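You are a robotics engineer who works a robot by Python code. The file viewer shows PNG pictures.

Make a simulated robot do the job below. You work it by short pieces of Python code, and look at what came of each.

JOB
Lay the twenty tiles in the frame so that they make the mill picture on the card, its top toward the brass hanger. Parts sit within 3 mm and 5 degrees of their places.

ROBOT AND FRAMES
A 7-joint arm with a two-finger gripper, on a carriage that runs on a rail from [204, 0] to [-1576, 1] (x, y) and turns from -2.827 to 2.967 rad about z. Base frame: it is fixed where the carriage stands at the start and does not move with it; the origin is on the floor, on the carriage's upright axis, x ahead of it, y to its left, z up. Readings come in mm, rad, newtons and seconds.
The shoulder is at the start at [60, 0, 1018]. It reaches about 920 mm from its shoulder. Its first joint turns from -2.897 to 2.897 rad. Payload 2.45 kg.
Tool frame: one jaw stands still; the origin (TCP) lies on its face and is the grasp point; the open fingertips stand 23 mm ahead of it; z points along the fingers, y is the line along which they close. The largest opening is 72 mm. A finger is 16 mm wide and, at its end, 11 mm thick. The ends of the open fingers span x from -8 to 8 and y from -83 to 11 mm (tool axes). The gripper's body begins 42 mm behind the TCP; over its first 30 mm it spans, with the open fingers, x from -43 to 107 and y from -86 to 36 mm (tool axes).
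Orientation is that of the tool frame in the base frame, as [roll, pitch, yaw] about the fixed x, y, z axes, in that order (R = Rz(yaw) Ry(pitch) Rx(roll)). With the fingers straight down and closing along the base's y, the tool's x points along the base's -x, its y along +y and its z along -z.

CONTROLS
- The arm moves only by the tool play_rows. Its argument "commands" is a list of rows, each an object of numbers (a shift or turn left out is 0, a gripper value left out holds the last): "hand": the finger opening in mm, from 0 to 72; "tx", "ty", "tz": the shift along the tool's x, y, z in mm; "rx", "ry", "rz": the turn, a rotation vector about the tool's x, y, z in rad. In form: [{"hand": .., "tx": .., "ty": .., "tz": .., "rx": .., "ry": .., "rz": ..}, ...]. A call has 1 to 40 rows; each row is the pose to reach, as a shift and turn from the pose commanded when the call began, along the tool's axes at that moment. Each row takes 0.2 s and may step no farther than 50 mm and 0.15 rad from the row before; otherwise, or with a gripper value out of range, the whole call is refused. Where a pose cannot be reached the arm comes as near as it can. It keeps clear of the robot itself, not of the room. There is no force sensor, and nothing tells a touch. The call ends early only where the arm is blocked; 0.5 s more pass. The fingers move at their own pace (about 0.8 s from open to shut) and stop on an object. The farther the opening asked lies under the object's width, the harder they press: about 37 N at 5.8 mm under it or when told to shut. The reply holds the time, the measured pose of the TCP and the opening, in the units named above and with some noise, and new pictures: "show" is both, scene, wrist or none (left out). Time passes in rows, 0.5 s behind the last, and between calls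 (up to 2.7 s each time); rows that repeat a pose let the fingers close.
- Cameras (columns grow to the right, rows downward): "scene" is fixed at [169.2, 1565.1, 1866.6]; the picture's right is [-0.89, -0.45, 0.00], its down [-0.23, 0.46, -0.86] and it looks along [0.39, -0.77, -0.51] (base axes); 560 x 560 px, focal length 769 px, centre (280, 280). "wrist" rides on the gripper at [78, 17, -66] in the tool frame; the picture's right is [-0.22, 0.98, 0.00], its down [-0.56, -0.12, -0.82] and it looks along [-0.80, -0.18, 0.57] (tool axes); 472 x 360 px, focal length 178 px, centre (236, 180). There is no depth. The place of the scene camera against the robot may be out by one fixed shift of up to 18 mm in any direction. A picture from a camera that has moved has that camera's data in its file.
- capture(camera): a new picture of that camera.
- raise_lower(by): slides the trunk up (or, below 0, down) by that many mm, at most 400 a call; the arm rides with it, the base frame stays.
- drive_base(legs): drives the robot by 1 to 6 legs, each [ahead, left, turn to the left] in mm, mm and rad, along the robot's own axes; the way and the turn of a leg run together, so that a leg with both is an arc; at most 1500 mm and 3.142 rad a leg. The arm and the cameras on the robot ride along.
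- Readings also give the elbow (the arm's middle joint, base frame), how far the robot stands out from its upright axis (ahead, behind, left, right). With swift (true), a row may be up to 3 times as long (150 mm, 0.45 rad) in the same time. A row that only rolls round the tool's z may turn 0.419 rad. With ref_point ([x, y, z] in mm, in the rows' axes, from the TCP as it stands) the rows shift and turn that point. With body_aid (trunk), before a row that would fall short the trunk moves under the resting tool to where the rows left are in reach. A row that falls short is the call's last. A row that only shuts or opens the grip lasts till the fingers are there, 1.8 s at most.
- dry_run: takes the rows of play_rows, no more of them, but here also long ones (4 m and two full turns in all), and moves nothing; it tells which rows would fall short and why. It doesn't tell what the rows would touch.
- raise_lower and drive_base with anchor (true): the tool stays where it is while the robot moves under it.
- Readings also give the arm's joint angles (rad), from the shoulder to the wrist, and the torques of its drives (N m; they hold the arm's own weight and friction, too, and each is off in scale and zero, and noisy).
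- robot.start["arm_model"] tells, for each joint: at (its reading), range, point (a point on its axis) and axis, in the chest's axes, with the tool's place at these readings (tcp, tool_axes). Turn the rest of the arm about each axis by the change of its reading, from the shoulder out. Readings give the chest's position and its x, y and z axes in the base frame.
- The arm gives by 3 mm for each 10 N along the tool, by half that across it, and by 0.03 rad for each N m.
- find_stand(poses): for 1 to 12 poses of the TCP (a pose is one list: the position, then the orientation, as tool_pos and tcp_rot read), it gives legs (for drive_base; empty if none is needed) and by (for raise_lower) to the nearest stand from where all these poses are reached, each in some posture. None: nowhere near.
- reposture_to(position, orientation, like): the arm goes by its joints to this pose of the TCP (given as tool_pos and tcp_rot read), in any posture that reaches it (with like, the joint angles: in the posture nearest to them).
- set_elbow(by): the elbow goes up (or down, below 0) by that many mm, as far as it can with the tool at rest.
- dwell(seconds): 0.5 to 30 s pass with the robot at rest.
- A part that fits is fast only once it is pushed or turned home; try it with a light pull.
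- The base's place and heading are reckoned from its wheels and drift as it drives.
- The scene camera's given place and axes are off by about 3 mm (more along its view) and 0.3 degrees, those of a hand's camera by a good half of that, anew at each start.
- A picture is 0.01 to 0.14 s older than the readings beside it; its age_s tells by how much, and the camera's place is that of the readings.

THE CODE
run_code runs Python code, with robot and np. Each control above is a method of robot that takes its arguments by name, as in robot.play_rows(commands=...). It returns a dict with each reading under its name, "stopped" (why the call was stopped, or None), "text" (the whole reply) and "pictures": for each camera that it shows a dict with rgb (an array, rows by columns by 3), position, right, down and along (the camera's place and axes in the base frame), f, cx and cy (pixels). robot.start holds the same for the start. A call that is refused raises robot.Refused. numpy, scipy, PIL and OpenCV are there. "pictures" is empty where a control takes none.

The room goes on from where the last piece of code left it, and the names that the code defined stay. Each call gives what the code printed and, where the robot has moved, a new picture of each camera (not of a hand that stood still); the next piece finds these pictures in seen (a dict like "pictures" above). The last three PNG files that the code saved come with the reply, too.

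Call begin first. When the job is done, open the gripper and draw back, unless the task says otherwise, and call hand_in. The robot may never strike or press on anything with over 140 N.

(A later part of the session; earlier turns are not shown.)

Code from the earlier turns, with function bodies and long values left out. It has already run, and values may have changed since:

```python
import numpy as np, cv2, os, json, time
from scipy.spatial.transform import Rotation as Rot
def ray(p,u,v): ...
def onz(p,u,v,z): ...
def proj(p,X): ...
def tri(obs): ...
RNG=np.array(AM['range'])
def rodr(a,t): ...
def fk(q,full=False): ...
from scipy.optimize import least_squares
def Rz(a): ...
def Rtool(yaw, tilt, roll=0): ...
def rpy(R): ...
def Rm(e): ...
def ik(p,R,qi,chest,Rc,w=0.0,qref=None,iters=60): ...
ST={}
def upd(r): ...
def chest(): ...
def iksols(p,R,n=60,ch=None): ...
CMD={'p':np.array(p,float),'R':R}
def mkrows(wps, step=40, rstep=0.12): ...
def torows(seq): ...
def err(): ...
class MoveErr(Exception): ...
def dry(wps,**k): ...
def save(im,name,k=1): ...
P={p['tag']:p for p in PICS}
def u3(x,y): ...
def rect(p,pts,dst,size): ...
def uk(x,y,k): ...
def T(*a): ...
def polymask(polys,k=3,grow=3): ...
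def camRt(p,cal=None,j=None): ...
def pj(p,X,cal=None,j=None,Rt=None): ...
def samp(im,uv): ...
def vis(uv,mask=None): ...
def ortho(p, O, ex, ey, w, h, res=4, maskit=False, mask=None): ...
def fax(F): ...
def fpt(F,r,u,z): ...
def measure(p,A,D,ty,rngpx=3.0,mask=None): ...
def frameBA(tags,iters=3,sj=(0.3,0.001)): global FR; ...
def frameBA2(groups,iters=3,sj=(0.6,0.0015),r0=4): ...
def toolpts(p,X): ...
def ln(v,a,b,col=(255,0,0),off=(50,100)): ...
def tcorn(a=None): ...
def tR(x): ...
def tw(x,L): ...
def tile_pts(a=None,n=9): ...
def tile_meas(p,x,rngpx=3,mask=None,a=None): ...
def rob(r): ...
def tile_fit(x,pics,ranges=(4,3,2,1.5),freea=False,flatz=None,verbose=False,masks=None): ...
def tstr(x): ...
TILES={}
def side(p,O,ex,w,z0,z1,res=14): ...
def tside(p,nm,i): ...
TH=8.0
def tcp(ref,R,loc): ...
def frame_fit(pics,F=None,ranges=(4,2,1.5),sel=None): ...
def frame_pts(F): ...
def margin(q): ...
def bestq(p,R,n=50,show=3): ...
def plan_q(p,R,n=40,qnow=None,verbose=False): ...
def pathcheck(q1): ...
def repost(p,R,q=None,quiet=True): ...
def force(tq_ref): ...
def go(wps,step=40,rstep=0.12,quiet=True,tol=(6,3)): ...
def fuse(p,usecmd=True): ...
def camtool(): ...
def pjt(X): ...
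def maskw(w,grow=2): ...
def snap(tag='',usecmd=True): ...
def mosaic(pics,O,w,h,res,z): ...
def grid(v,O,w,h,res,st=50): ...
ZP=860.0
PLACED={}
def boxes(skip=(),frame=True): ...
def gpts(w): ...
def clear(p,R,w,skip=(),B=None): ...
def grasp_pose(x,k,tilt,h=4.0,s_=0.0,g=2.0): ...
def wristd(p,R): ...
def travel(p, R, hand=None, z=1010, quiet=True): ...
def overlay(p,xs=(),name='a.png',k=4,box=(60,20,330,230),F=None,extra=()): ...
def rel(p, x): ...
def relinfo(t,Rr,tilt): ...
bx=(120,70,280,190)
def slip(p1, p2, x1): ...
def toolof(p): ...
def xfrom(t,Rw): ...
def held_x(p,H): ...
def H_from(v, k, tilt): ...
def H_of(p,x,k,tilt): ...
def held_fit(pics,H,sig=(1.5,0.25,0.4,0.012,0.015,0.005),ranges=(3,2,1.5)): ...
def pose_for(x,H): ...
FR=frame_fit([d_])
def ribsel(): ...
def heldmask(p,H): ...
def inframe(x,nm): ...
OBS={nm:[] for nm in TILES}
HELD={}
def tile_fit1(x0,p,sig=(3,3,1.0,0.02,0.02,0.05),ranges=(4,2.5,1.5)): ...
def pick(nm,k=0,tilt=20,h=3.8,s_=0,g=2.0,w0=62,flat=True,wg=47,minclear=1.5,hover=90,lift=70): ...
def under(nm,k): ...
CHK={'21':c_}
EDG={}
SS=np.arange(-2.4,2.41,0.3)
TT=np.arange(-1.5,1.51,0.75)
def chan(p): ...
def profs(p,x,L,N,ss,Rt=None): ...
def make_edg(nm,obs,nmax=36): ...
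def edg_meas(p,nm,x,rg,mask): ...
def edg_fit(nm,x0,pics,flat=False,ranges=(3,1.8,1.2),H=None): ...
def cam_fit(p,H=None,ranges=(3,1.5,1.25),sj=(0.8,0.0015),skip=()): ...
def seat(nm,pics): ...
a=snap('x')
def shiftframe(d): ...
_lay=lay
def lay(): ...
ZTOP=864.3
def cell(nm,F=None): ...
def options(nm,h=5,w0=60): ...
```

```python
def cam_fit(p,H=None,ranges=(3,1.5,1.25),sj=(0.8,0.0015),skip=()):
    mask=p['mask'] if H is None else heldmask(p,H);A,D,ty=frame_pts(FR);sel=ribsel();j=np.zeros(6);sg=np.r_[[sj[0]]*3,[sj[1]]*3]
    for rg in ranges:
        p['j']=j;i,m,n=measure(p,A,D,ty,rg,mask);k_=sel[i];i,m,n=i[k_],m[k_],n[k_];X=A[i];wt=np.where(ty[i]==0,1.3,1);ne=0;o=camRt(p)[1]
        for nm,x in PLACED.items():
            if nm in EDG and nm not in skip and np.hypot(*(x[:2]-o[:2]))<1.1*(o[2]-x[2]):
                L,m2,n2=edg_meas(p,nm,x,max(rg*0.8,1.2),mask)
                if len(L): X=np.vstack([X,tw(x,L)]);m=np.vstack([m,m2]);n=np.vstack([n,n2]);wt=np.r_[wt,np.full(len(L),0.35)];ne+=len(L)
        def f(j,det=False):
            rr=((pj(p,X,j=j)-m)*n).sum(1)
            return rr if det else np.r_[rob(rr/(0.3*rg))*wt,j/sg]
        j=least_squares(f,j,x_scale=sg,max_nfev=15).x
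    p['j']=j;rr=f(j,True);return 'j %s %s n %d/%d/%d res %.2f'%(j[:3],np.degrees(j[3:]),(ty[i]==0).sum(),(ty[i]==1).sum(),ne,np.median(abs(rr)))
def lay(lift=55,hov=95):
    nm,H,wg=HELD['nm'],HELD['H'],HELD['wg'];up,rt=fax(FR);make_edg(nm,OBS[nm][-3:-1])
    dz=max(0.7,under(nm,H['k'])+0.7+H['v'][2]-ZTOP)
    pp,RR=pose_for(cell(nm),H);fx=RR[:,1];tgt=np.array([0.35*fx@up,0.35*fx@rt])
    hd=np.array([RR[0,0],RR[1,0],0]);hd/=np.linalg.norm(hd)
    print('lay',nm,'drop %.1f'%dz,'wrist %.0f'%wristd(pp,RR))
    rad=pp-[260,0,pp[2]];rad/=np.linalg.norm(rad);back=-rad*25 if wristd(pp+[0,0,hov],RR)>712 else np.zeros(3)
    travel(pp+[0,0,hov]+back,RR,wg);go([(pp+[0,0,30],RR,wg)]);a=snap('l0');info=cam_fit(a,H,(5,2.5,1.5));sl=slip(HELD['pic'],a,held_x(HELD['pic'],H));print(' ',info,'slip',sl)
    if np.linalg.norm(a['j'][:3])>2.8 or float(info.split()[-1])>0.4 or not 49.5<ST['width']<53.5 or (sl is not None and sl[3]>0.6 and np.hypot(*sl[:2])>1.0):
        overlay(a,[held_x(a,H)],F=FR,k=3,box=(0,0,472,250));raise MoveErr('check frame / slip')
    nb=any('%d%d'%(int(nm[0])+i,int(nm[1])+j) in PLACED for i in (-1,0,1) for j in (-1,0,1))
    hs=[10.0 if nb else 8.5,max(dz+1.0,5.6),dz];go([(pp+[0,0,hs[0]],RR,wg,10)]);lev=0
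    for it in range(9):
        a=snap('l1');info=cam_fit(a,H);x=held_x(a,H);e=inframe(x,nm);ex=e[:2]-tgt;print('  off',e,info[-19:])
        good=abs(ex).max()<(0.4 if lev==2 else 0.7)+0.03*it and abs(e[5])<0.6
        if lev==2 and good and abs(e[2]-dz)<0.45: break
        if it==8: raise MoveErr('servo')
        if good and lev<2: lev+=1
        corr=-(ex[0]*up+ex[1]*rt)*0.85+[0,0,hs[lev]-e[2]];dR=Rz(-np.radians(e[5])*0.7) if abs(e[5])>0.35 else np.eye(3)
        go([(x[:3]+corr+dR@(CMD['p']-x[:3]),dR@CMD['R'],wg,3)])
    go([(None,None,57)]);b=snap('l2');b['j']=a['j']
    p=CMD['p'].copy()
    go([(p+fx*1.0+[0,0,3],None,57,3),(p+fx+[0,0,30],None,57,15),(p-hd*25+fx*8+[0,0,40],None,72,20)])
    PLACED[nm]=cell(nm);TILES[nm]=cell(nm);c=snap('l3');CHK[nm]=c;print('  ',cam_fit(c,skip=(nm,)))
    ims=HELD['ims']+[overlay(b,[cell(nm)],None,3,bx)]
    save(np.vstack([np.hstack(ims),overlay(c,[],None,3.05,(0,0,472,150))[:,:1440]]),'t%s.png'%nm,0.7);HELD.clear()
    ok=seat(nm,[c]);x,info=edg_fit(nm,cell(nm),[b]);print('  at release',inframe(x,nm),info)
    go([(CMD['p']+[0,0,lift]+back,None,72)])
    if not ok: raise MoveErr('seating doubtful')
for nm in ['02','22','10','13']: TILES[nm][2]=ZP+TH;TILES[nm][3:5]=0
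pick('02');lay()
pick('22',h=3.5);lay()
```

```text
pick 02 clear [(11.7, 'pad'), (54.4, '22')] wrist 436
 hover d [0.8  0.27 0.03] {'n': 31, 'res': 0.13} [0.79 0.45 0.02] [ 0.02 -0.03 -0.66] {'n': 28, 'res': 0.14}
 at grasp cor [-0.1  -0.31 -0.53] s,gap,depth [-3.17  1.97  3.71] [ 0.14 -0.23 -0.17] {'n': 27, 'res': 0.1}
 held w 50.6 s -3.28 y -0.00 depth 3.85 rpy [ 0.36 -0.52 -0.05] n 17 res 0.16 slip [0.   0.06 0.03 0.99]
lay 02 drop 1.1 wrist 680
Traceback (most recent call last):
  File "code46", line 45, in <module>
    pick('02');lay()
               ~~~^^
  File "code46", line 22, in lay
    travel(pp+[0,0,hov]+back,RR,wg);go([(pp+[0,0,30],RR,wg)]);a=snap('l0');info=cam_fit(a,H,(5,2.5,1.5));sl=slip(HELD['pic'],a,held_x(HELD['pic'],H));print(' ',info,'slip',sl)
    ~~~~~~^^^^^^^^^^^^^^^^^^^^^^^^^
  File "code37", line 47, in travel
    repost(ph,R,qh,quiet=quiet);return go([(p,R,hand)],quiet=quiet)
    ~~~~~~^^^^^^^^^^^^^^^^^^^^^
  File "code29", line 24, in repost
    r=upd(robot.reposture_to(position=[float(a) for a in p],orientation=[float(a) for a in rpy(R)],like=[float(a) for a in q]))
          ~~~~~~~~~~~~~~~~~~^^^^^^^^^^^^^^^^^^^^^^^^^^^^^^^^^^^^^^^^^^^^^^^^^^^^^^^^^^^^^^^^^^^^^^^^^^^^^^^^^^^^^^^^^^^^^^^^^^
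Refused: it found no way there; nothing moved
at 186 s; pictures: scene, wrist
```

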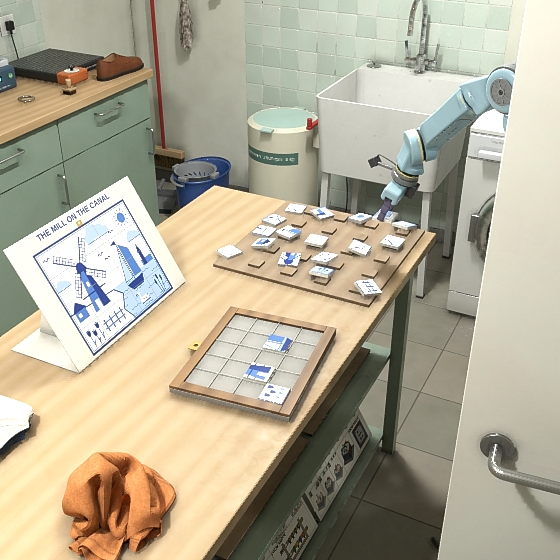

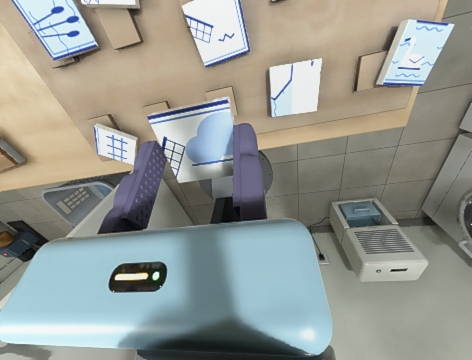

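```python
print(ST['joint angles'],CMD['p'])
def rows_ok(p,R):
    c,Rc=chest();qn=ST['joint angles'];qq=qn.copy()
    for pp,RR,_ in mkrows([(p,R,None)]):
        qq,e=ik(pp,RR,qq,c,Rc,iters=15)
        if e>0.5 or margin(qq)<0.12 and margin(qq)<margin(qn)-0.02:return False
    return abs(qq[2])<0.6 and np.minimum(qq-RNG[:,0],RNG[:,1]-qq)[[4,6]].min()>0.25
def try_repost(p,R,q,quiet=True):
    if q is None: return False
    z,xm=pathcheck(q)
    if z<905 or xm>1135: return False
    try: repost(p,R,q,quiet=quiet);return True
    except robot.Refused as e: return False
def travel(p,R,hand=None,quiet=True,depth=0):
    p=np.array(p,float)
    if rows_ok(p,R): return go([(p,R,hand)],quiet=quiet)
    q=plan_q(p,R)
    if q is None: raise MoveErr('no ik')
    c,Rc=chest()
    if try_repost(p,R,q,quiet): return go([(p,R,hand)],quiet=quiet)
    # by way of a high point, the same posture as at the goal
    for f,rr,z in ((1,0,1030),(0.5,520,1040),(0,520,1040),(1,520,1060),(0.5,450,1080)):
        v=(CMD['p']+(p-CMD['p'])*f-[260,0,0])*[1,1,0];ph=np.array([260,0,z])+(v/np.linalg.norm(v)*rr if rr else v*0.96)
        qs=q.copy();qs[0]+=np.arctan2(p[1],p[0]-260)-np.arctan2(ph[1],ph[0]-260);Rh=Rz(q[0]-qs[0])@R
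        qh,e=ik(ph,Rh,qs,c,Rc)
        if e<0.3 and margin(qh)>0.1 and try_repost(ph,Rh,qh,quiet):
            if rows_ok(p,R): return go([(p,R,hand)],quiet=quiet)
            if try_repost(p,R,q,quiet): return go([(p,R,hand)],quiet=quiet)
    if depth<2:
        cp=CMD['p'].copy();d=cp-[260,0,cp[2]];cp=cp-d/np.linalg.norm(d)*40+[0,0,50];go([(cp,None,None)]);return travel(p,R,hand,quiet,depth+1)
    raise MoveErr('no travel')
lay()
pick('22',h=3.5);lay()
```

```text
[ 0.29  0.38 -0.15  2.01  0.29  0.55  2.23] [ 720.54 -172.84 1003.03]
lay 02 drop 1.1 wrist 680
Traceback (most recent call last):
  File "code46", line 22, in lay
    travel(pp+[0,0,hov]+back,RR,wg);go([(pp+[0,0,30],RR,wg)]);a=snap('l0');info=cam_fit(a,H,(5,2.5,1.5));sl=slip(HELD['pic'],a,held_x(HELD['pic'],H));print(' ',info,'slip',sl)
    ~~~~~~^^^^^^^^^^^^^^^^^^^^^^^^^
  File "code47", line 31, in travel
    cp=CMD['p'].copy();d=cp-[260,0,cp[2]];cp=cp-d/np.linalg.norm(d)*40+[0,0,50];go([(cp,None,None)]);return travel(p,R,hand,quiet,depth+1)
                                                                                                            ~~~~~~^^^^^^^^^^^^^^^^^^^^^^^^
  File "code47", line 31, in travel
    cp=CMD['p'].copy();d=cp-[260,0,cp[2]];cp=cp-d/np.linalg.norm(d)*40+[0,0,50];go([(cp,None,None)]);return travel(p,R,hand,quiet,depth+1)
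                                                                                                            ~~~~~~^^^^^^^^^^^^^^^^^^^^^^^^
  File "code47", line 32, in travel
    raise MoveErr('no travel')
MoveErr: no travel
at 187 s; pictures: scene, wrist
```

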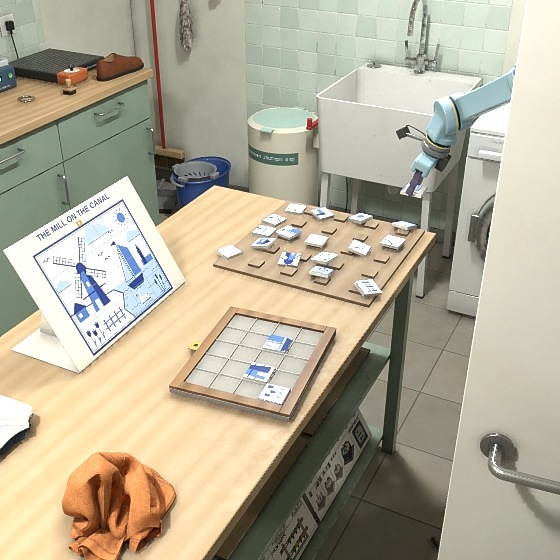

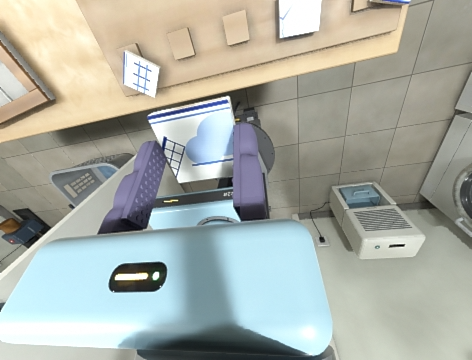

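```python
def sim(wps):
    c,Rc=chest();qn=ST['joint angles'];qq=qn.copy()
    for pp,RR,_ in mkrows(wps):
        qq,e=ik(pp,RR,qq,c,Rc,iters=15)
        if e>0.5 or margin(qq)<0.12 and margin(qq)<margin(qn)-0.02:return None
    return qq
def hdg(R): return np.arctan2(R[0,1],-R[1,1])
def goodq(q): return q is not None and abs(q[2])<0.7 and np.minimum(q-RNG[:,0],RNG[:,1]-q)[[4,6]].min()>0.25
def spinpath(p,R,hand,turns,hub):
    h0=hdg(CMD['R']);h1=hdg(R);d=(h1-h0+np.pi)%(2*np.pi)-np.pi+2*np.pi*turns
    A=Rz(-h0)@CMD['R'];B=Rz(-h1)@R;rv=Rot.from_matrix(A.T@B).as_rotvec();n=max(2,int(np.ceil(abs(d)/0.46)));w=[]
    hub=np.array(hub,float)
    for i in range(1,n+1):
        s_=i/n;pos=CMD['p']+(hub-CMD['p'])*min(1,s_/0.25) if s_<0.75 else hub+(p-hub)*(s_-0.75)/0.25
        w.append((pos,Rz(h0+d*s_)@A@Rot.from_rotvec(rv*s_).as_matrix(),hand))
    return w
_travel=travel
def travel(p,R,hand=None,quiet=True,depth=0):
    p=np.array(p,float);w=[(p,R,hand)]
    if goodq(sim(w)): return go(w,quiet=quiet)
    hub=[740,np.clip((p[1]+CMD['p'][1])/2,-100,200),max(985,min(p[2],CMD['p'][2],1020))]
    for turns in (0,1,-1):
        w=spinpath(p,R,hand,turns,hub)
        if goodq(sim(w)):
            go(w,step=45,rstep=0.14,quiet=quiet)
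            if not quiet: print('spin',turns)
            return
    q=plan_q(p,R)
    if try_repost(p,R,q,quiet): return go([(p,R,hand)],quiet=quiet)
    raise MoveErr('no travel')
go([([740,-100,1020],None,None)],quiet=False)
lay()
```

```text
at [ 739.6  -99.6 1020.7] err [-0.4  0.4  0.7] [-0.15  0.19 -0.01] w 50.6 q [ 0.13  0.34 -0.13  2.    0.13  0.55  2.53] ch 1019.1
lay 02 drop 1.1 wrist 681
Traceback (most recent call last):
  File "code48", line 33, in <module>
    lay()
    ~~~^^
  File "code46", line 22, in lay
    travel(pp+[0,0,hov]+back,RR,wg);go([(pp+[0,0,30],RR,wg)]);a=snap('l0');info=cam_fit(a,H,(5,2.5,1.5));sl=slip(HELD['pic'],a,held_x(HELD['pic'],H));print(' ',info,'slip',sl)
    ~~~~~~^^^^^^^^^^^^^^^^^^^^^^^^^
  File "code48", line 31, in travel
    raise MoveErr('no travel')
MoveErr: no travel
at 189 s; pictures: scene, wrist
```

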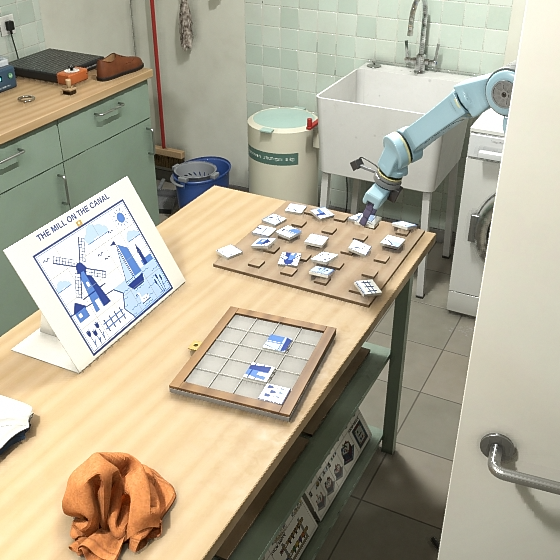

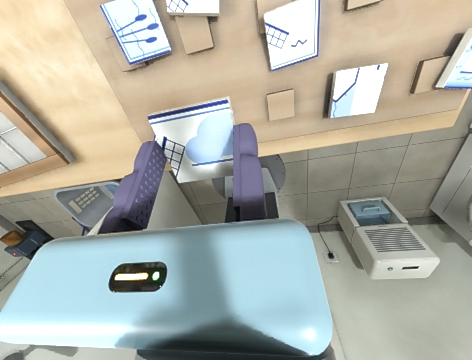

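```python
H=HELD['H'];pp,RR=pose_for(cell('02'),H);p=pp+[0,0,95];print(p,np.degrees(hdg(RR)),np.degrees(hdg(CMD['R'])),plan_q(p,RR))
w=spinpath(p,RR,47,1,[740,100,985]);c,Rc=chest();qq=ST['joint angles'].copy()
for i,(a_,R_,_) in enumerate(mkrows(w)):
    qq,e=ik(a_,R_,qq,c,Rc,iters=15)
    if i%5==0 or i>50:print(i,a_,round(np.degrees(hdg(R_))),qq,round(e,2))
```

```text
[893.1  373.29 979.8 ] 6.624312084729215 0.06994042223704951 [-0.85  1.09 -0.79  0.89 -2.17 -1.23  0.5 ]
0 [ 740.    -85.71 1017.5 ] 7 [ 0.17  0.34 -0.06  2.01  0.16  0.55  2.42] 0.0
5 [ 740.    -14.29 1005.  ] 39 [0.29 0.38 0.21 2.01 0.17 0.63 1.92] 0.0
10 [740.    57.14 992.5 ] 72 [0.3  0.47 0.39 1.93 0.05 0.77 1.54] 0.0
15 [740. 100. 985.] 105 [ 0.29  0.58  0.52  1.81 -0.17  1.    1.15] 0.0
20 [740. 100. 985.] 138 [ 0.3   0.66  0.62  1.69 -0.44  1.28  0.68] 0.0
25 [740. 100. 985.] 170 [ 0.27  0.72  0.68  1.61 -0.71  1.5   0.21] 0.0
30 [740. 100. 985.] -157 [ 0.23  0.74  0.72  1.6  -0.94  1.61 -0.25] 0.0
35 [740. 100. 985.] -124 [ 0.21  0.73  0.76  1.66 -1.12  1.59 -0.66] 0.0
40 [745.47 109.76 984.81] -92 [ 0.21  0.7   0.82  1.73 -1.26  1.49 -1.03] 0.0
45 [783.74 178.08 983.51] -59 [ 0.09  0.78  0.85  1.63 -1.4   1.43 -1.42] 0.0
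50 [838.42 275.69 981.66] -26 [-0.07  0.92  0.87  1.35 -1.48  1.4  -1.95] 0.0
51 [849.35 295.21 981.29] -20 [-0.1   0.95  0.87  1.28 -1.48  1.39 -2.07] 0.0
52 [860.29 314.73 980.91] -13 [-0.14  0.99  0.88  1.2  -1.49  1.39 -2.2 ] 0.0
53 [871.22 334.25 980.54] -6 [-0.17  1.03  0.89  1.11 -1.48  1.39 -2.34] 0.01
54 [882.16 353.77 980.17] 0 [-0.21  1.07  0.9   1.01 -1.48  1.4  -2.49] 0.01
55 [893.1  373.29 979.8 ] 7 [-0.26  1.12  0.91  0.89 -1.47  1.41 -2.66] 0.02
at 189 s; pictures: none, as the robot has not moved
```

```python
def ikn(p,R,qi,chest_,Rc,iters=15,gain=0.25):
    p=Rc.T@(np.array(p)-chest_);R=Rc.T@R;q=np.array(qi,float)
    for it in range(iters+6):
        pp,RR,pts,axs=fk(q,True);e=np.r_[p-pp,200*Rot.from_matrix(R@RR.T).as_rotvec()]
        if it>=iters and np.linalg.norm(e)<0.05:break
        J=np.vstack([np.cross(axs,pp-pts).T,200*axs.T]);dq=J.T@np.linalg.solve(J@J.T+np.eye(6)*30,e)
        if it<iters:
            nv=np.linalg.svd(J)[2][-1];g=np.zeros(7);g[2]=-q[2]
            for i in (4,6): g[i]=-4*np.sign(q[i])*max(0,abs(q[i])-(RNG[i,1]-0.45))
            dq+=nv*np.clip(gain*(nv@g),-0.08,0.08)
        m=np.abs(dq).max()
        if m>0.3:dq*=0.3/m
        q=np.clip(q+dq,RNG[:,0]+0.02,RNG[:,1]-0.02)
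    return q,np.linalg.norm(e)
def sim(wps):
    c,Rc=chest();qn=ST['joint angles'];qq=qn.copy()
    for pp,RR,_ in mkrows(wps):
        qq,e=ikn(pp,RR,qq,c,Rc,iters=3)
        if e>0.5 or margin(qq)<0.12 and margin(qq)<margin(qn)-0.02:return None
    return qq
def plan_q(p,R,qnow=None):
    c,Rc=chest();qnow=ST['joint angles'] if qnow is None else qnow;best=None
    d=np.array(p)-c-[60,0,0];h=-np.arctan2(d[1],d[0])
    for qi in [qnow]+[np.array([h,0.85,0,1.5,q5,0.6,q7]) for q5 in (-1,0,1) for q7 in (-2.2,0,2.2)]:
        q,e=ikn(p,R,qi,c,Rc,iters=20)
        if e>0.3:continue
        m=min(np.minimum(q-RNG[:,0],RNG[:,1]-q)[[4,6]].min(),0.4)
        cost=-3*m+0.8*abs(q[2])+0.04*np.abs(q-qnow).sum()+(0.6 if q[5]<0 else 0)
        if best is None or cost<best[0]:best=(cost,q)
    return None if best is None else best[1]
print(plan_q(p,RR),sim(w))
lay();print(ST['joint angles'],ST['elbow'])
```

```text
[-0.44  1.01  0.34  0.89 -0.85  1.2  -2.78] [-0.47  1.    0.24  0.89 -0.75  1.17 -2.81]
lay 02 drop 1.1 wrist 681
  j [-1.03  0.27 -0.76] [-0.    0.03  0.03] n 34/41/0 res 0.06 slip [ 0.16  0.21 -0.04  0.9 ]
  off [-0.44 -0.81  7.8   0.1   0.16 -0.07]  n 34/39/0 res 0.02
  off [-0.34 -0.13  8.82  0.09  0.13 -0.06]  n 34/39/0 res 0.05
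  off [ 0.4   1.18  5.92  0.12  0.12 -0.06]  n 33/38/0 res 0.02
  off [ 0.2   0.61  5.68  0.11  0.13 -0.07]  n 33/39/0 res 0.02
  off [-0.08 -0.25  1.4   0.11  0.13 -0.11]  n 33/36/0 res 0.02
  off [ 0.08  0.01  1.02  0.09  0.13 -0.08]  n 33/38/0 res 0.02
   j [-0.68 -0.26  0.05] [0.07 0.01 0.1 ] n 44/38/28 res 0.12
 seat 02 free [ 0.35 -0.56 -0.18  0.19  1.19 -0.03] n 50 res 0.04 | flat [ 0.34 -0.51 -0.11] n 50 res 0.06
  at release [-0.22 -1.02  0.14  0.17  0.52 -0.09] n 48 res 0.05
[-0.41  0.92  0.35  1.07 -0.84  1.09 -2.69] [ 571.   151.2 1237.1]
at 206 s; pictures: scene, wrist, t02.png
```

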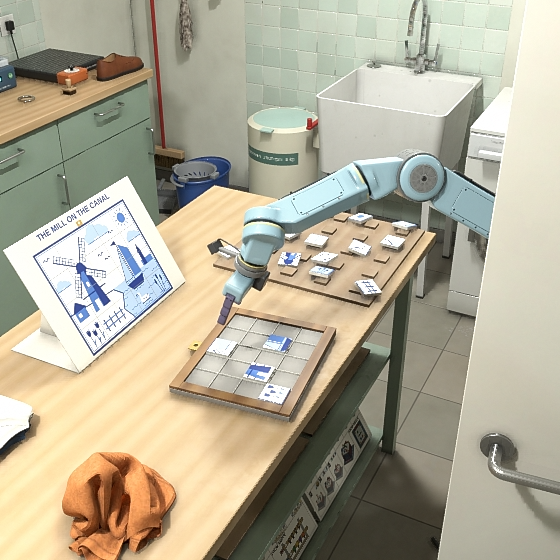

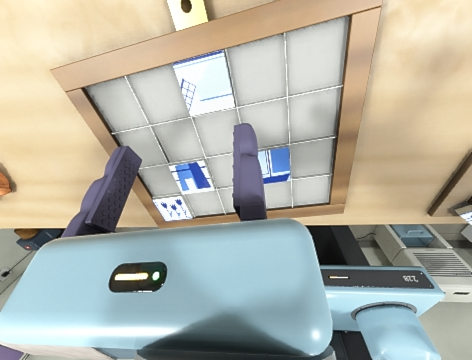

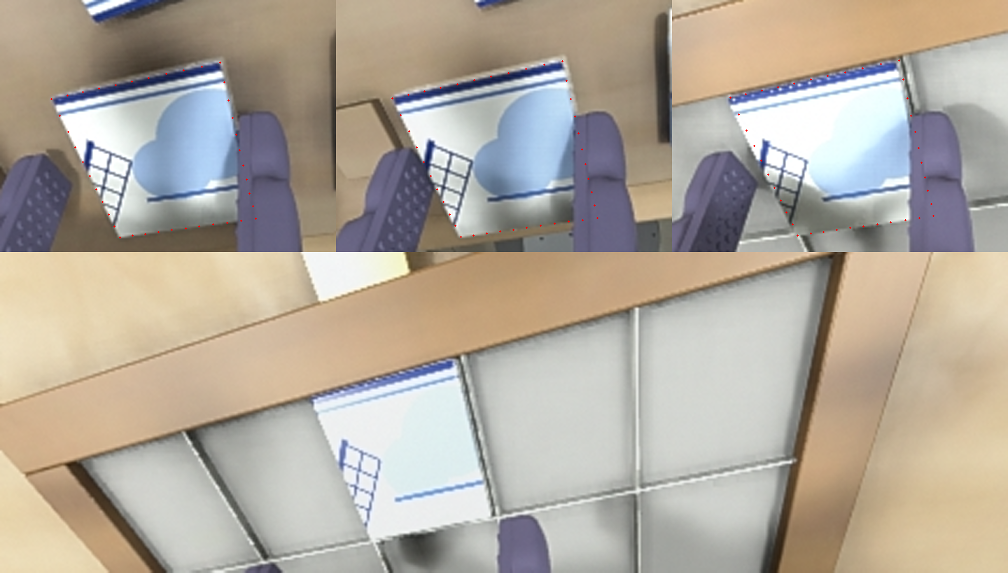

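```python
pick('22',h=3.3);lay()
```

```text
pick 22 clear [(11.8, 'pad'), (49.2, '00')] wrist 471
 hover d [ 1.21 -0.01  1.07] {'n': 31, 'res': 0.18} [ 1.02 -0.56  0.94] [ 0.02 -0.02  0.27] {'n': 28, 'res': 0.17}
 at grasp cor [ 0.35 -0.57  0.63] s,gap,depth [-2.94  1.78  3.27] [ 0.08 -0.17 -0.12] {'n': 26, 'res': 0.03}
 held w 50.7 s -3.01 y -0.17 depth 3.18 rpy [-0.31  0.1  -0.02] n 20 res 0.04 slip [ 0.03 -0.02  0.04  0.99]
lay 22 drop 3.9 wrist 582
  j [ 0.57  0.82 -1.44] [-0.04 -0.01  0.05] n 42/25/81 res 0.27 slip [0.32 0.04 0.33 0.86]
  off [ 0.11 -1.31  9.2  -0.15  0.09  0.02] n 36/20/85 res 0.38
  off [-0.61  0.6  10.66 -0.11  0.05  0.08] n 40/20/89 res 0.38
  off [ 0.39  0.64  5.82 -0.14  0.06  0.07] n 37/20/91 res 0.36
  off [-0.28 -0.28  4.52 -0.13  0.06  0.07] n 36/20/92 res 0.43
  off [-0.44  0.32  3.75 -0.11  0.04  0.09] n 32/20/95 res 0.42
   j [-0.14  0.3  -0.12] [ 0.02 -0.01  0.05] n 27/31/134 res 0.14
 seat 22 free [-0.36 -0.06  1.14 -0.1  -2.3  -0.41] n 26 res 0.08 | flat [-0.47 -0.29 -0.3 ] n 26 res 0.08
  at release [-0.32 -0.15  2.12 -0.21 -1.7  -0.48] n 25 res 0.09
Traceback (most recent call last):
  File "code51", line 2, in <module>
    pick('22',h=3.3);lay()
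                     ~~~^^
  File "code46", line 43, in lay
    if not ok: raise MoveErr('seating doubtful')
               ^^^^^^^^^^^^^^^^^^^^^^^^^^^^^^^^^
MoveErr: seating doubtful
at 225 s; pictures: scene, wrist, t22.png
```

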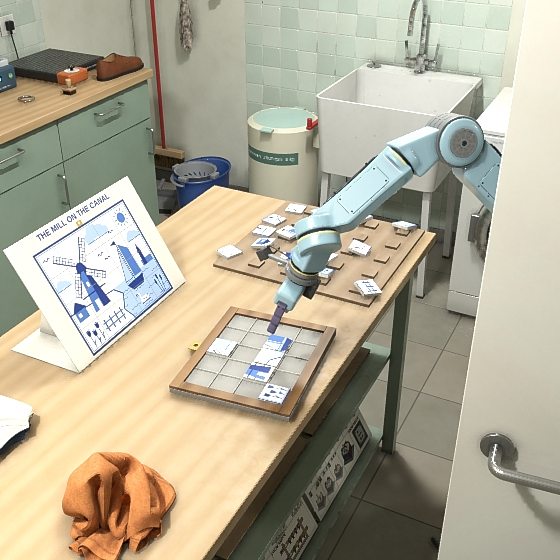

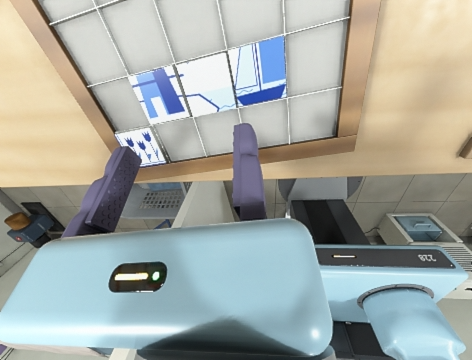

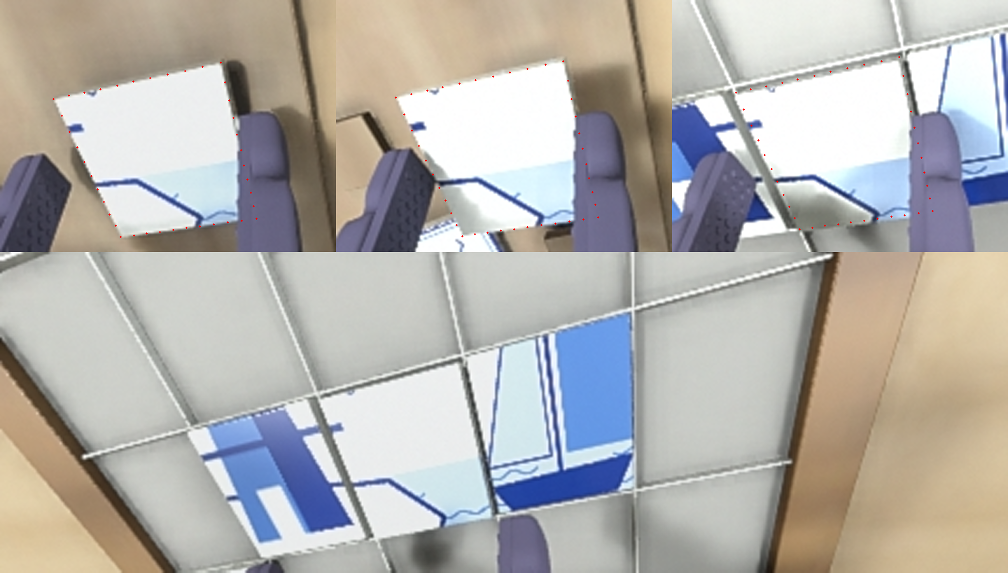

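```python
c22=cell('22');V=[]
for hd_,tl,off,z in [(6.5,10,(60,0),905),(-40,5,(50,-50),905),(-173.5,5,(-70,10),905)]:
    R=Rtool(hd_,tl);p=tcp([c22[0]+off[0],c22[1]+off[1],z-22],R,(0,-36,23))
    travel(p+[0,0,70],R,72);go([(p,R,72)]);a=snap('v');print(cam_fit(a,skip=tuple(PLACED)));V.append(a)
for nm in ['21','22','23']:
    x,info=edg_fit(nm,cell(nm),V+[CHK['22']]);print(nm,inframe(x,nm),info)
save(np.vstack([overlay(a,[],None,4,(60,90,400,215)) for a in V]),'a.png')
go([(CMD['p']+[0,0,90],None,72)])
```

```text
j [-0.08  0.63 -0.71] [0.03 0.06 0.05] n 49/24/0 res 0.01
j [-0.02  1.18 -0.39] [-0.05  0.01 -0.02] n 41/28/0 res 0.07
j [-0.4   0.58  0.12] [-0.07  0.01  0.09] n 35/38/0 res 0.07
21 [ 0.54 -0.28  1.27 -0.56  0.03  0.08] n 193 res 0.11
22 [-0.28  0.22  1.25 -0.33 -0.43 -0.06] n 94 res 0.09
23 [ 0.83 -0.06  1.3  -0.95 -1.12 -0.1 ] n 156 res 0.13
at 236 s; pictures: scene, wrist, a.png
```

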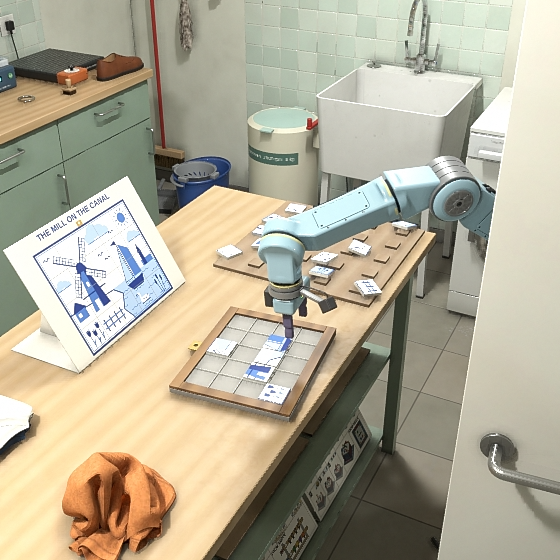

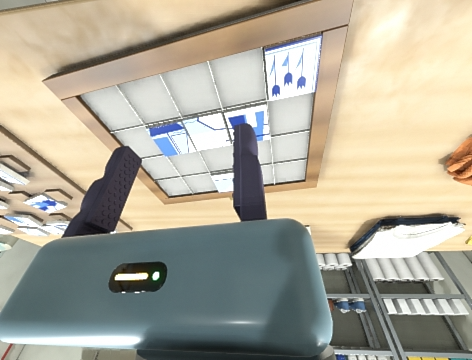

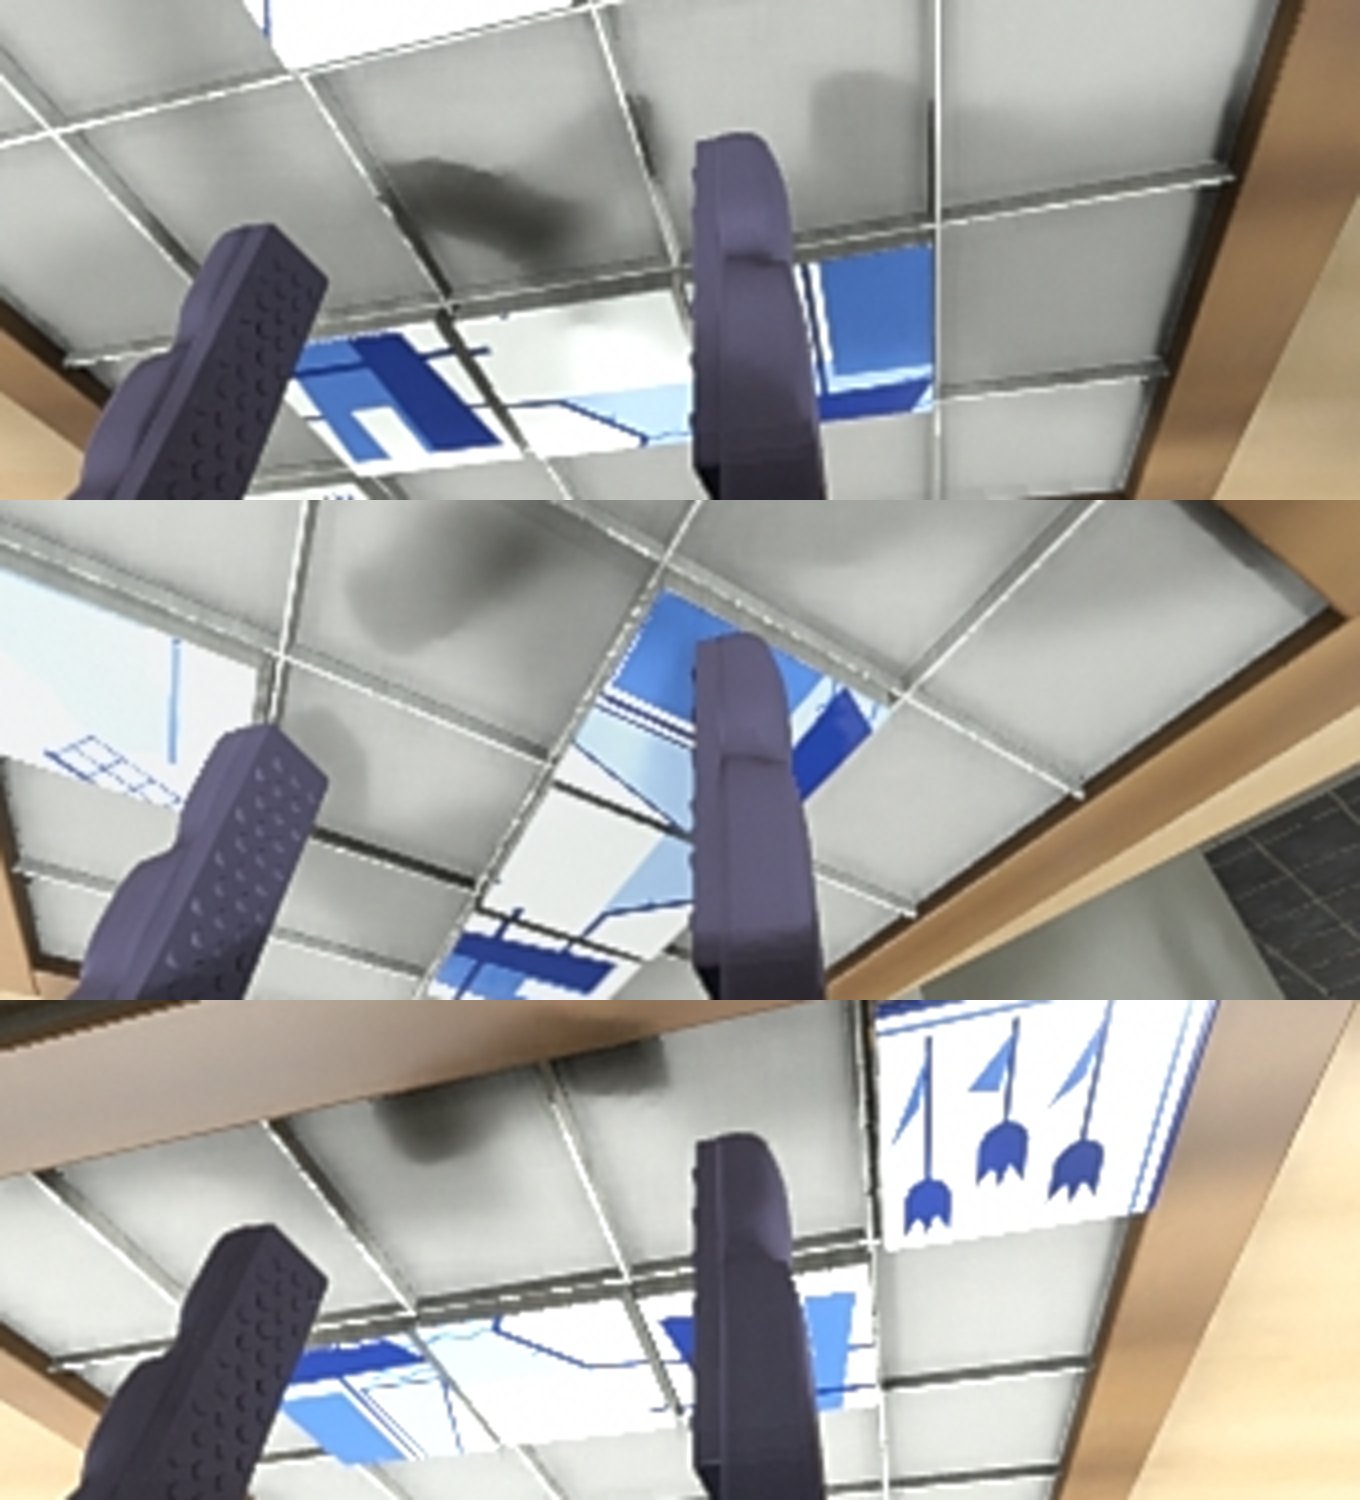

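```python
E0={k:v for k,v in EDG.items()}
for sc in (1,0.992,0.985,0.978):
    for k_,v in E0.items(): EDG[k_]=(v[0]*sc,v[1],v[2])
    o=[]
    for nm in ['21','22','23']:
        x,info=edg_fit(nm,cell(nm),V+[CHK['22']]);x1,_=edg_fit(nm,cell(nm),[CHK[nm]]);o.append('%s z %.2f mono %.2f %s'%(nm,x[2],x1[2],info))
    print(sc,o)
ESC=0.987;ZL=865.6
for k_,v in E0.items(): EDG[k_]=(v[0]*ESC,v[1],v[2])
_make_edg=make_edg
def make_edg(nm,obs):
    _make_edg(nm,obs);v=EDG[nm];EDG[nm]=(v[0]*ESC,v[1],v[2])
def cellL(nm): x=cell(nm);x[2]=ZL;return x
def seat(nm,pics):
    x,info=edg_fit(nm,cellL(nm),pics);xf,i2=edg_fit(nm,cellL(nm),pics,True);e=inframe(x,nm);e[2]=x[2]-ZL
    print(' seat',nm,'free',e,info,'| flat',inframe(xf,nm)[[0,1,5]],i2);PLACED[nm]=xf;TILES[nm]=xf
    return abs(e[2])<1.2 and np.hypot(e[3],e[4])<2.5
for nm in PLACED: seat(nm,[CHK[nm]]+V)
for t in ['l1','l3']: print(cam_fit(P[t],skip=('22',)))
```

```text
1 ['21 z 865.57 mono 864.20 n 193 res 0.11', '22 z 865.55 mono 865.44 n 94 res 0.09', '23 z 865.60 mono 863.82 n 156 res 0.13']
0.992 ['21 z 865.54 mono 865.35 n 192 res 0.10', '22 z 865.47 mono 866.18 n 94 res 0.09', '23 z 865.63 mono 864.72 n 157 res 0.13']
0.985 ['21 z 865.56 mono 866.35 n 192 res 0.10', '22 z 865.42 mono 866.85 n 94 res 0.11', '23 z 865.66 mono 865.53 n 157 res 0.14']
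0.978 ['21 z 865.62 mono 867.36 n 189 res 0.11', '22 z 865.37 mono 867.51 n 94 res 0.13', '23 z 865.69 mono 866.35 n 158 res 0.15']
 seat 21 free [ 0.63 -0.18  0.01 -0.01  0.22  0.13] n 192 res 0.11 | flat [ 0.62 -0.19  0.07] n 192 res 0.10
 seat 30 free [ 0.57 -0.4  -0.18  0.9  -1.41 -0.28] n 158 res 0.15 | flat [ 0.58 -0.38  0.18] n 157 res 0.19
 seat 23 free [ 0.62 -0.03  0.08  0.14 -1.09 -0.29] n 161 res 0.11 | flat [ 0.68 -0.09 -0.06] n 158 res 0.12
 seat 02 free [ 0.53 -0.03  0.27 -0.08  0.08 -0.14] n 124 res 0.07 | flat [ 0.56 -0.17 -0.08] n 124 res 0.10
 seat 22 free [-0.48  0.39 -0.15  0.13 -0.02 -0.69] n 94 res 0.10 | flat [-0.43  0.38 -0.63] n 94 res 0.11
j [-0.34  0.76  0.14] [ 0.   -0.03  0.06] n 32/20/95 res 0.09
j [-0.14  0.16 -0.12] [ 0.05 -0.02  0.05] n 27/31/134 res 0.11
at 236 s; pictures: none, as the robot has not moved
```

```python
for nm in ['00','04']: print(nm,tstr(TILES[nm]));options(nm)
pick('33',0,20,h=4.5,g=1.7,w0=60,flat=False)
save(np.hstack(HELD['ims']),'a.png')
```

```text
00 xyz   791.8  -160.1  865.4  up  -175.1  tilt  14.7 toward   -169
  k0 hd -175  10:  5.0pad  /  60 535* | 20:  8.0pad  /  56 565* | 30:  8.5board/  49 596* | 40:  8.1board/  41 626* | 46:  7.9board/  35 643*
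  k1 hd  -85  10: -0.5board/  44 474  | 20: -0.6board/  39 464  | 30: -0.7board/  32 458  | 40: -0.7board/  21 456  | 46: -0.8board/  14 458 
  k2 hd    5  10:  6.1board/  41 494* | 20:  7.1board/  32 469* | 30:  7.6board/  20 446* | 40:  7.9board/   8 428* | 46:  8.1board/   0 420 
  k3 hd   95  10: -2.0board/  41 553  | 20: -1.9board/  32 569  | 30: -1.9board/  22 587  | 40: -1.8board/  10 606  | 46: -1.8board/   3 617 
04 xyz   860.6  -332.7  865.2  up   157.9  tilt   8.0 toward    -18
  k0 hd  158  10:  7.3board/  47 748  | 20:  7.9board/  37 776  | 30:  8.2board/  25 804  | 40:  8.3board/  13 830  | 46:  8.4board/   6 844 
  k1 hd -112  10:  2.7board/  46 685* | 20:  2.8board/  37 682* | 30:  2.8board/  27 679* | 40:  2.8board/  17 677* | 46:  2.8board/  11 676*
  k2 hd  -22  10:  9.5board/  61 685* | 20:  8.9board/  57 653* | 30:  8.7board/  48 621* | 40:  8.5board/  37 590* | 46:  8.4board/  30 572*
  k3 hd   68  10:  3.4board/  61 747  | 20:  1.7pad  /  62 751  | 30:  3.4board/  55 756  | 40:  3.4board/  45 760  | 46:  3.4board/  39 763 
pick 33 clear [(6.9, 'board'), (53.0, 'board')] wrist 568
 hover d [ 0.94 -0.12  0.55] {'n': 30, 'res': 0.1} [1.19 0.13 0.91] [ 0.92  0.28 -0.32] {'n': 27, 'res': 0.05}
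 at grasp cor [ 0.56 -0.21  0.04] s,gap,depth [-4.15  0.8   5.11] [-0.61  1.9   0.99] {'n': 10, 'res': 0.13}
Traceback (most recent call last):
  File "code54", line 3, in <module>
    pick('33',0,20,h=4.5,g=1.7,w0=60,flat=False)
    ~~~~^^^^^^^^^^^^^^^^^^^^^^^^^^^^^^^^^^^^^^^^
  File "code42", line 37, in pick
    overlay(b,[x3]);raise MoveErr('width %.1f'%w1)
                    ^^^^^^^^^^^^^^^^^^^^^^^^^^^^^^
MoveErr: width 46.9
at 247 s; pictures: scene, wrist, a.png
```

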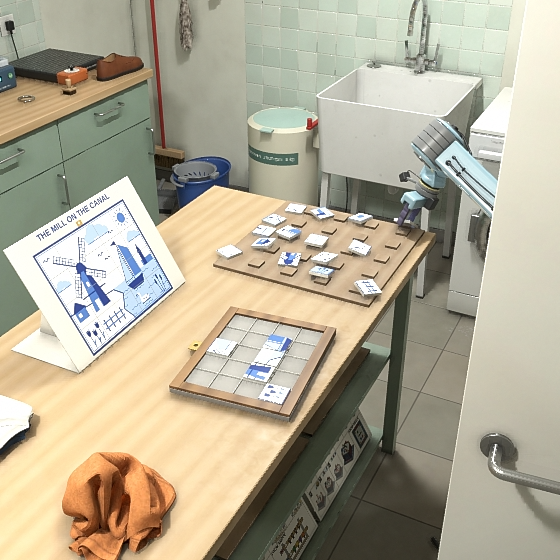

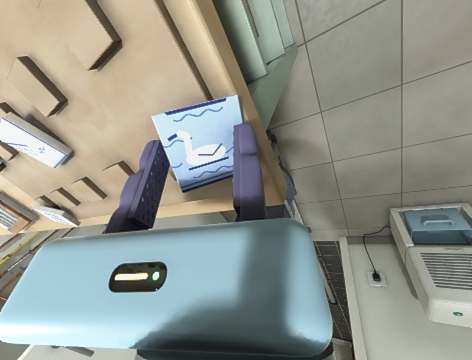

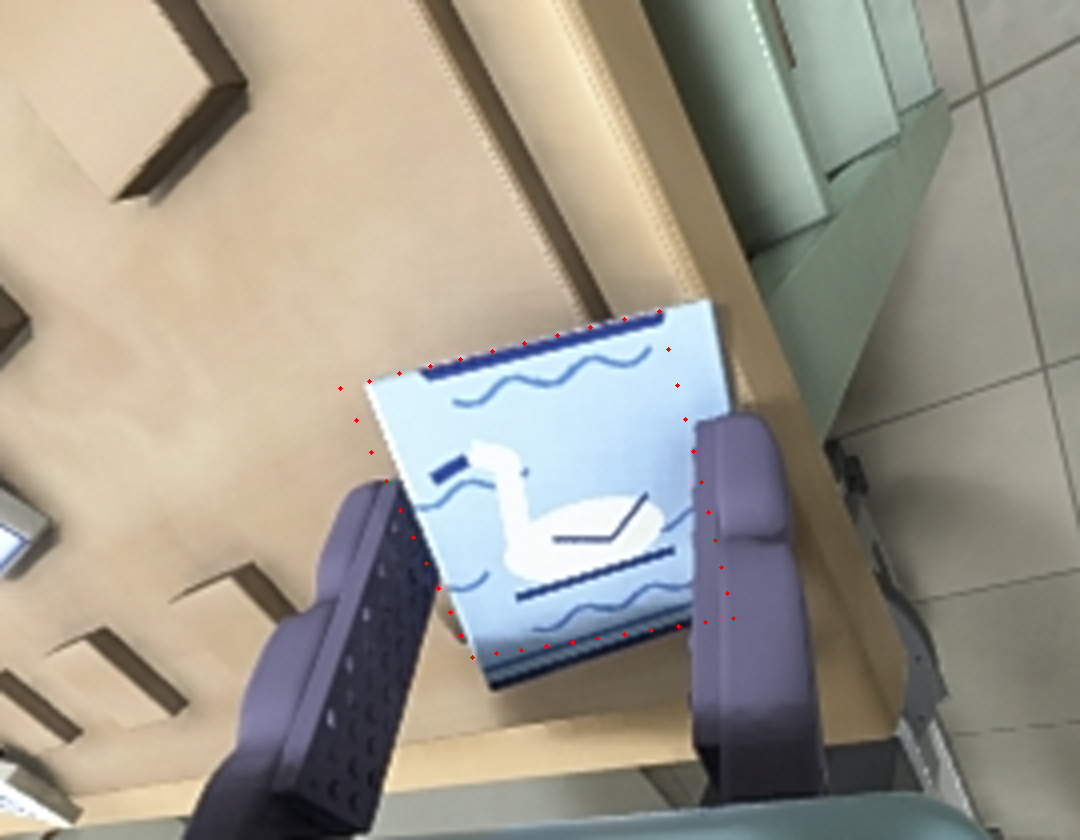

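```python
make_edg('33',OBS['33'][:2])
b=snap('bad',False)
uv=np.array([uk(a_,b_,4) for a_,b_ in [(365,381),(709,298),(492,692)]])+[60,20]
x0=TILES['33'].copy()
o=least_squares(lambda x:np.r_[(pj(b,tw(x,tcorn(51.3)[[0,1,3]]))-uv).ravel(),(x-x0)*[.02,.02,.02,1,1,1]],x0);x=o.x;print(tstr(x),o.fun)
x,info=edg_fit('33',x,[b]);print(tstr(x),info);print('was',tstr(x0))
print('top corners',tw(x,tcorn(51.3)));print('bottom corners',tw(x,tcorn(51.3)-[0,0,8.5]))
t,Rw=toolof(b)
for nm_,l in dict(fix=(-8,0,23),fixo=(-8,11,23),fixf=(8,0,23),mov=(-8,-47,23),movf=(8,-47,23)).items():
    W=t+Rw@np.array(l,float);print(nm_,W,'in tile',tR(x).T@(W-x[:3]))
print(err(),ST['joint angles'],ST['elbow'])
save(np.hstack([overlay(P[t_],[],None,3,bx) for t_ in ('k2','k3','k4')]),'a.png');overlay(b,[x],'b.png')
save(seen['scene']['rgb'][180:270,350:460],'c.png',8)
```

```text
xyz   731.3  -365.0  881.4  up   -11.3  tilt  10.4 toward    -28 [ 0.    0.03  0.01 -0.01 -0.02 -0.03  0.01 -0.33  0.34 -0.16  0.18  0.05]
xyz   730.9  -361.2  876.0  up   -10.1  tilt  17.8 toward    -12 n 27 res 0.17
was xyz   730.5  -348.6  864.2  up   -14.3  tilt  14.0 toward    -94
top corners [[ 759.48 -340.23  868.48]
 [ 750.35 -390.71  867.85]
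 [ 702.26 -382.21  883.53]
 [ 711.38 -331.73  884.17]]
bottom corners [[ 756.94 -339.67  860.39]
 [ 747.81 -390.15  859.76]
 [ 699.72 -381.65  875.44]
 [ 708.84 -331.17  876.07]]
fix [ 720.87 -373.24  855.09] in tile [ -0.99 -13.86 -22.11]
fixo [ 718.15 -383.56  852.42] in tile [ -1.01 -24.53 -24.78]
fixf [ 735.33 -378.25  859.75] in tile [ 11.98 -16.16 -13.02]
mov [ 732.47 -329.15  866.5 ] in tile [ -0.91  31.73 -10.69]
movf [ 746.93 -334.16  871.16] in tile [12.06 29.43 -1.6 ]
(array([-0.23, -1.27,  1.72]), array([-0.14, -0.24,  0.05])) [ 0.26  1.05 -0.92  1.59  0.97  1.38  1.36] [ 601.7 -123.3 1199.5]
at 247 s; pictures: a.png, b.png, c.png
```

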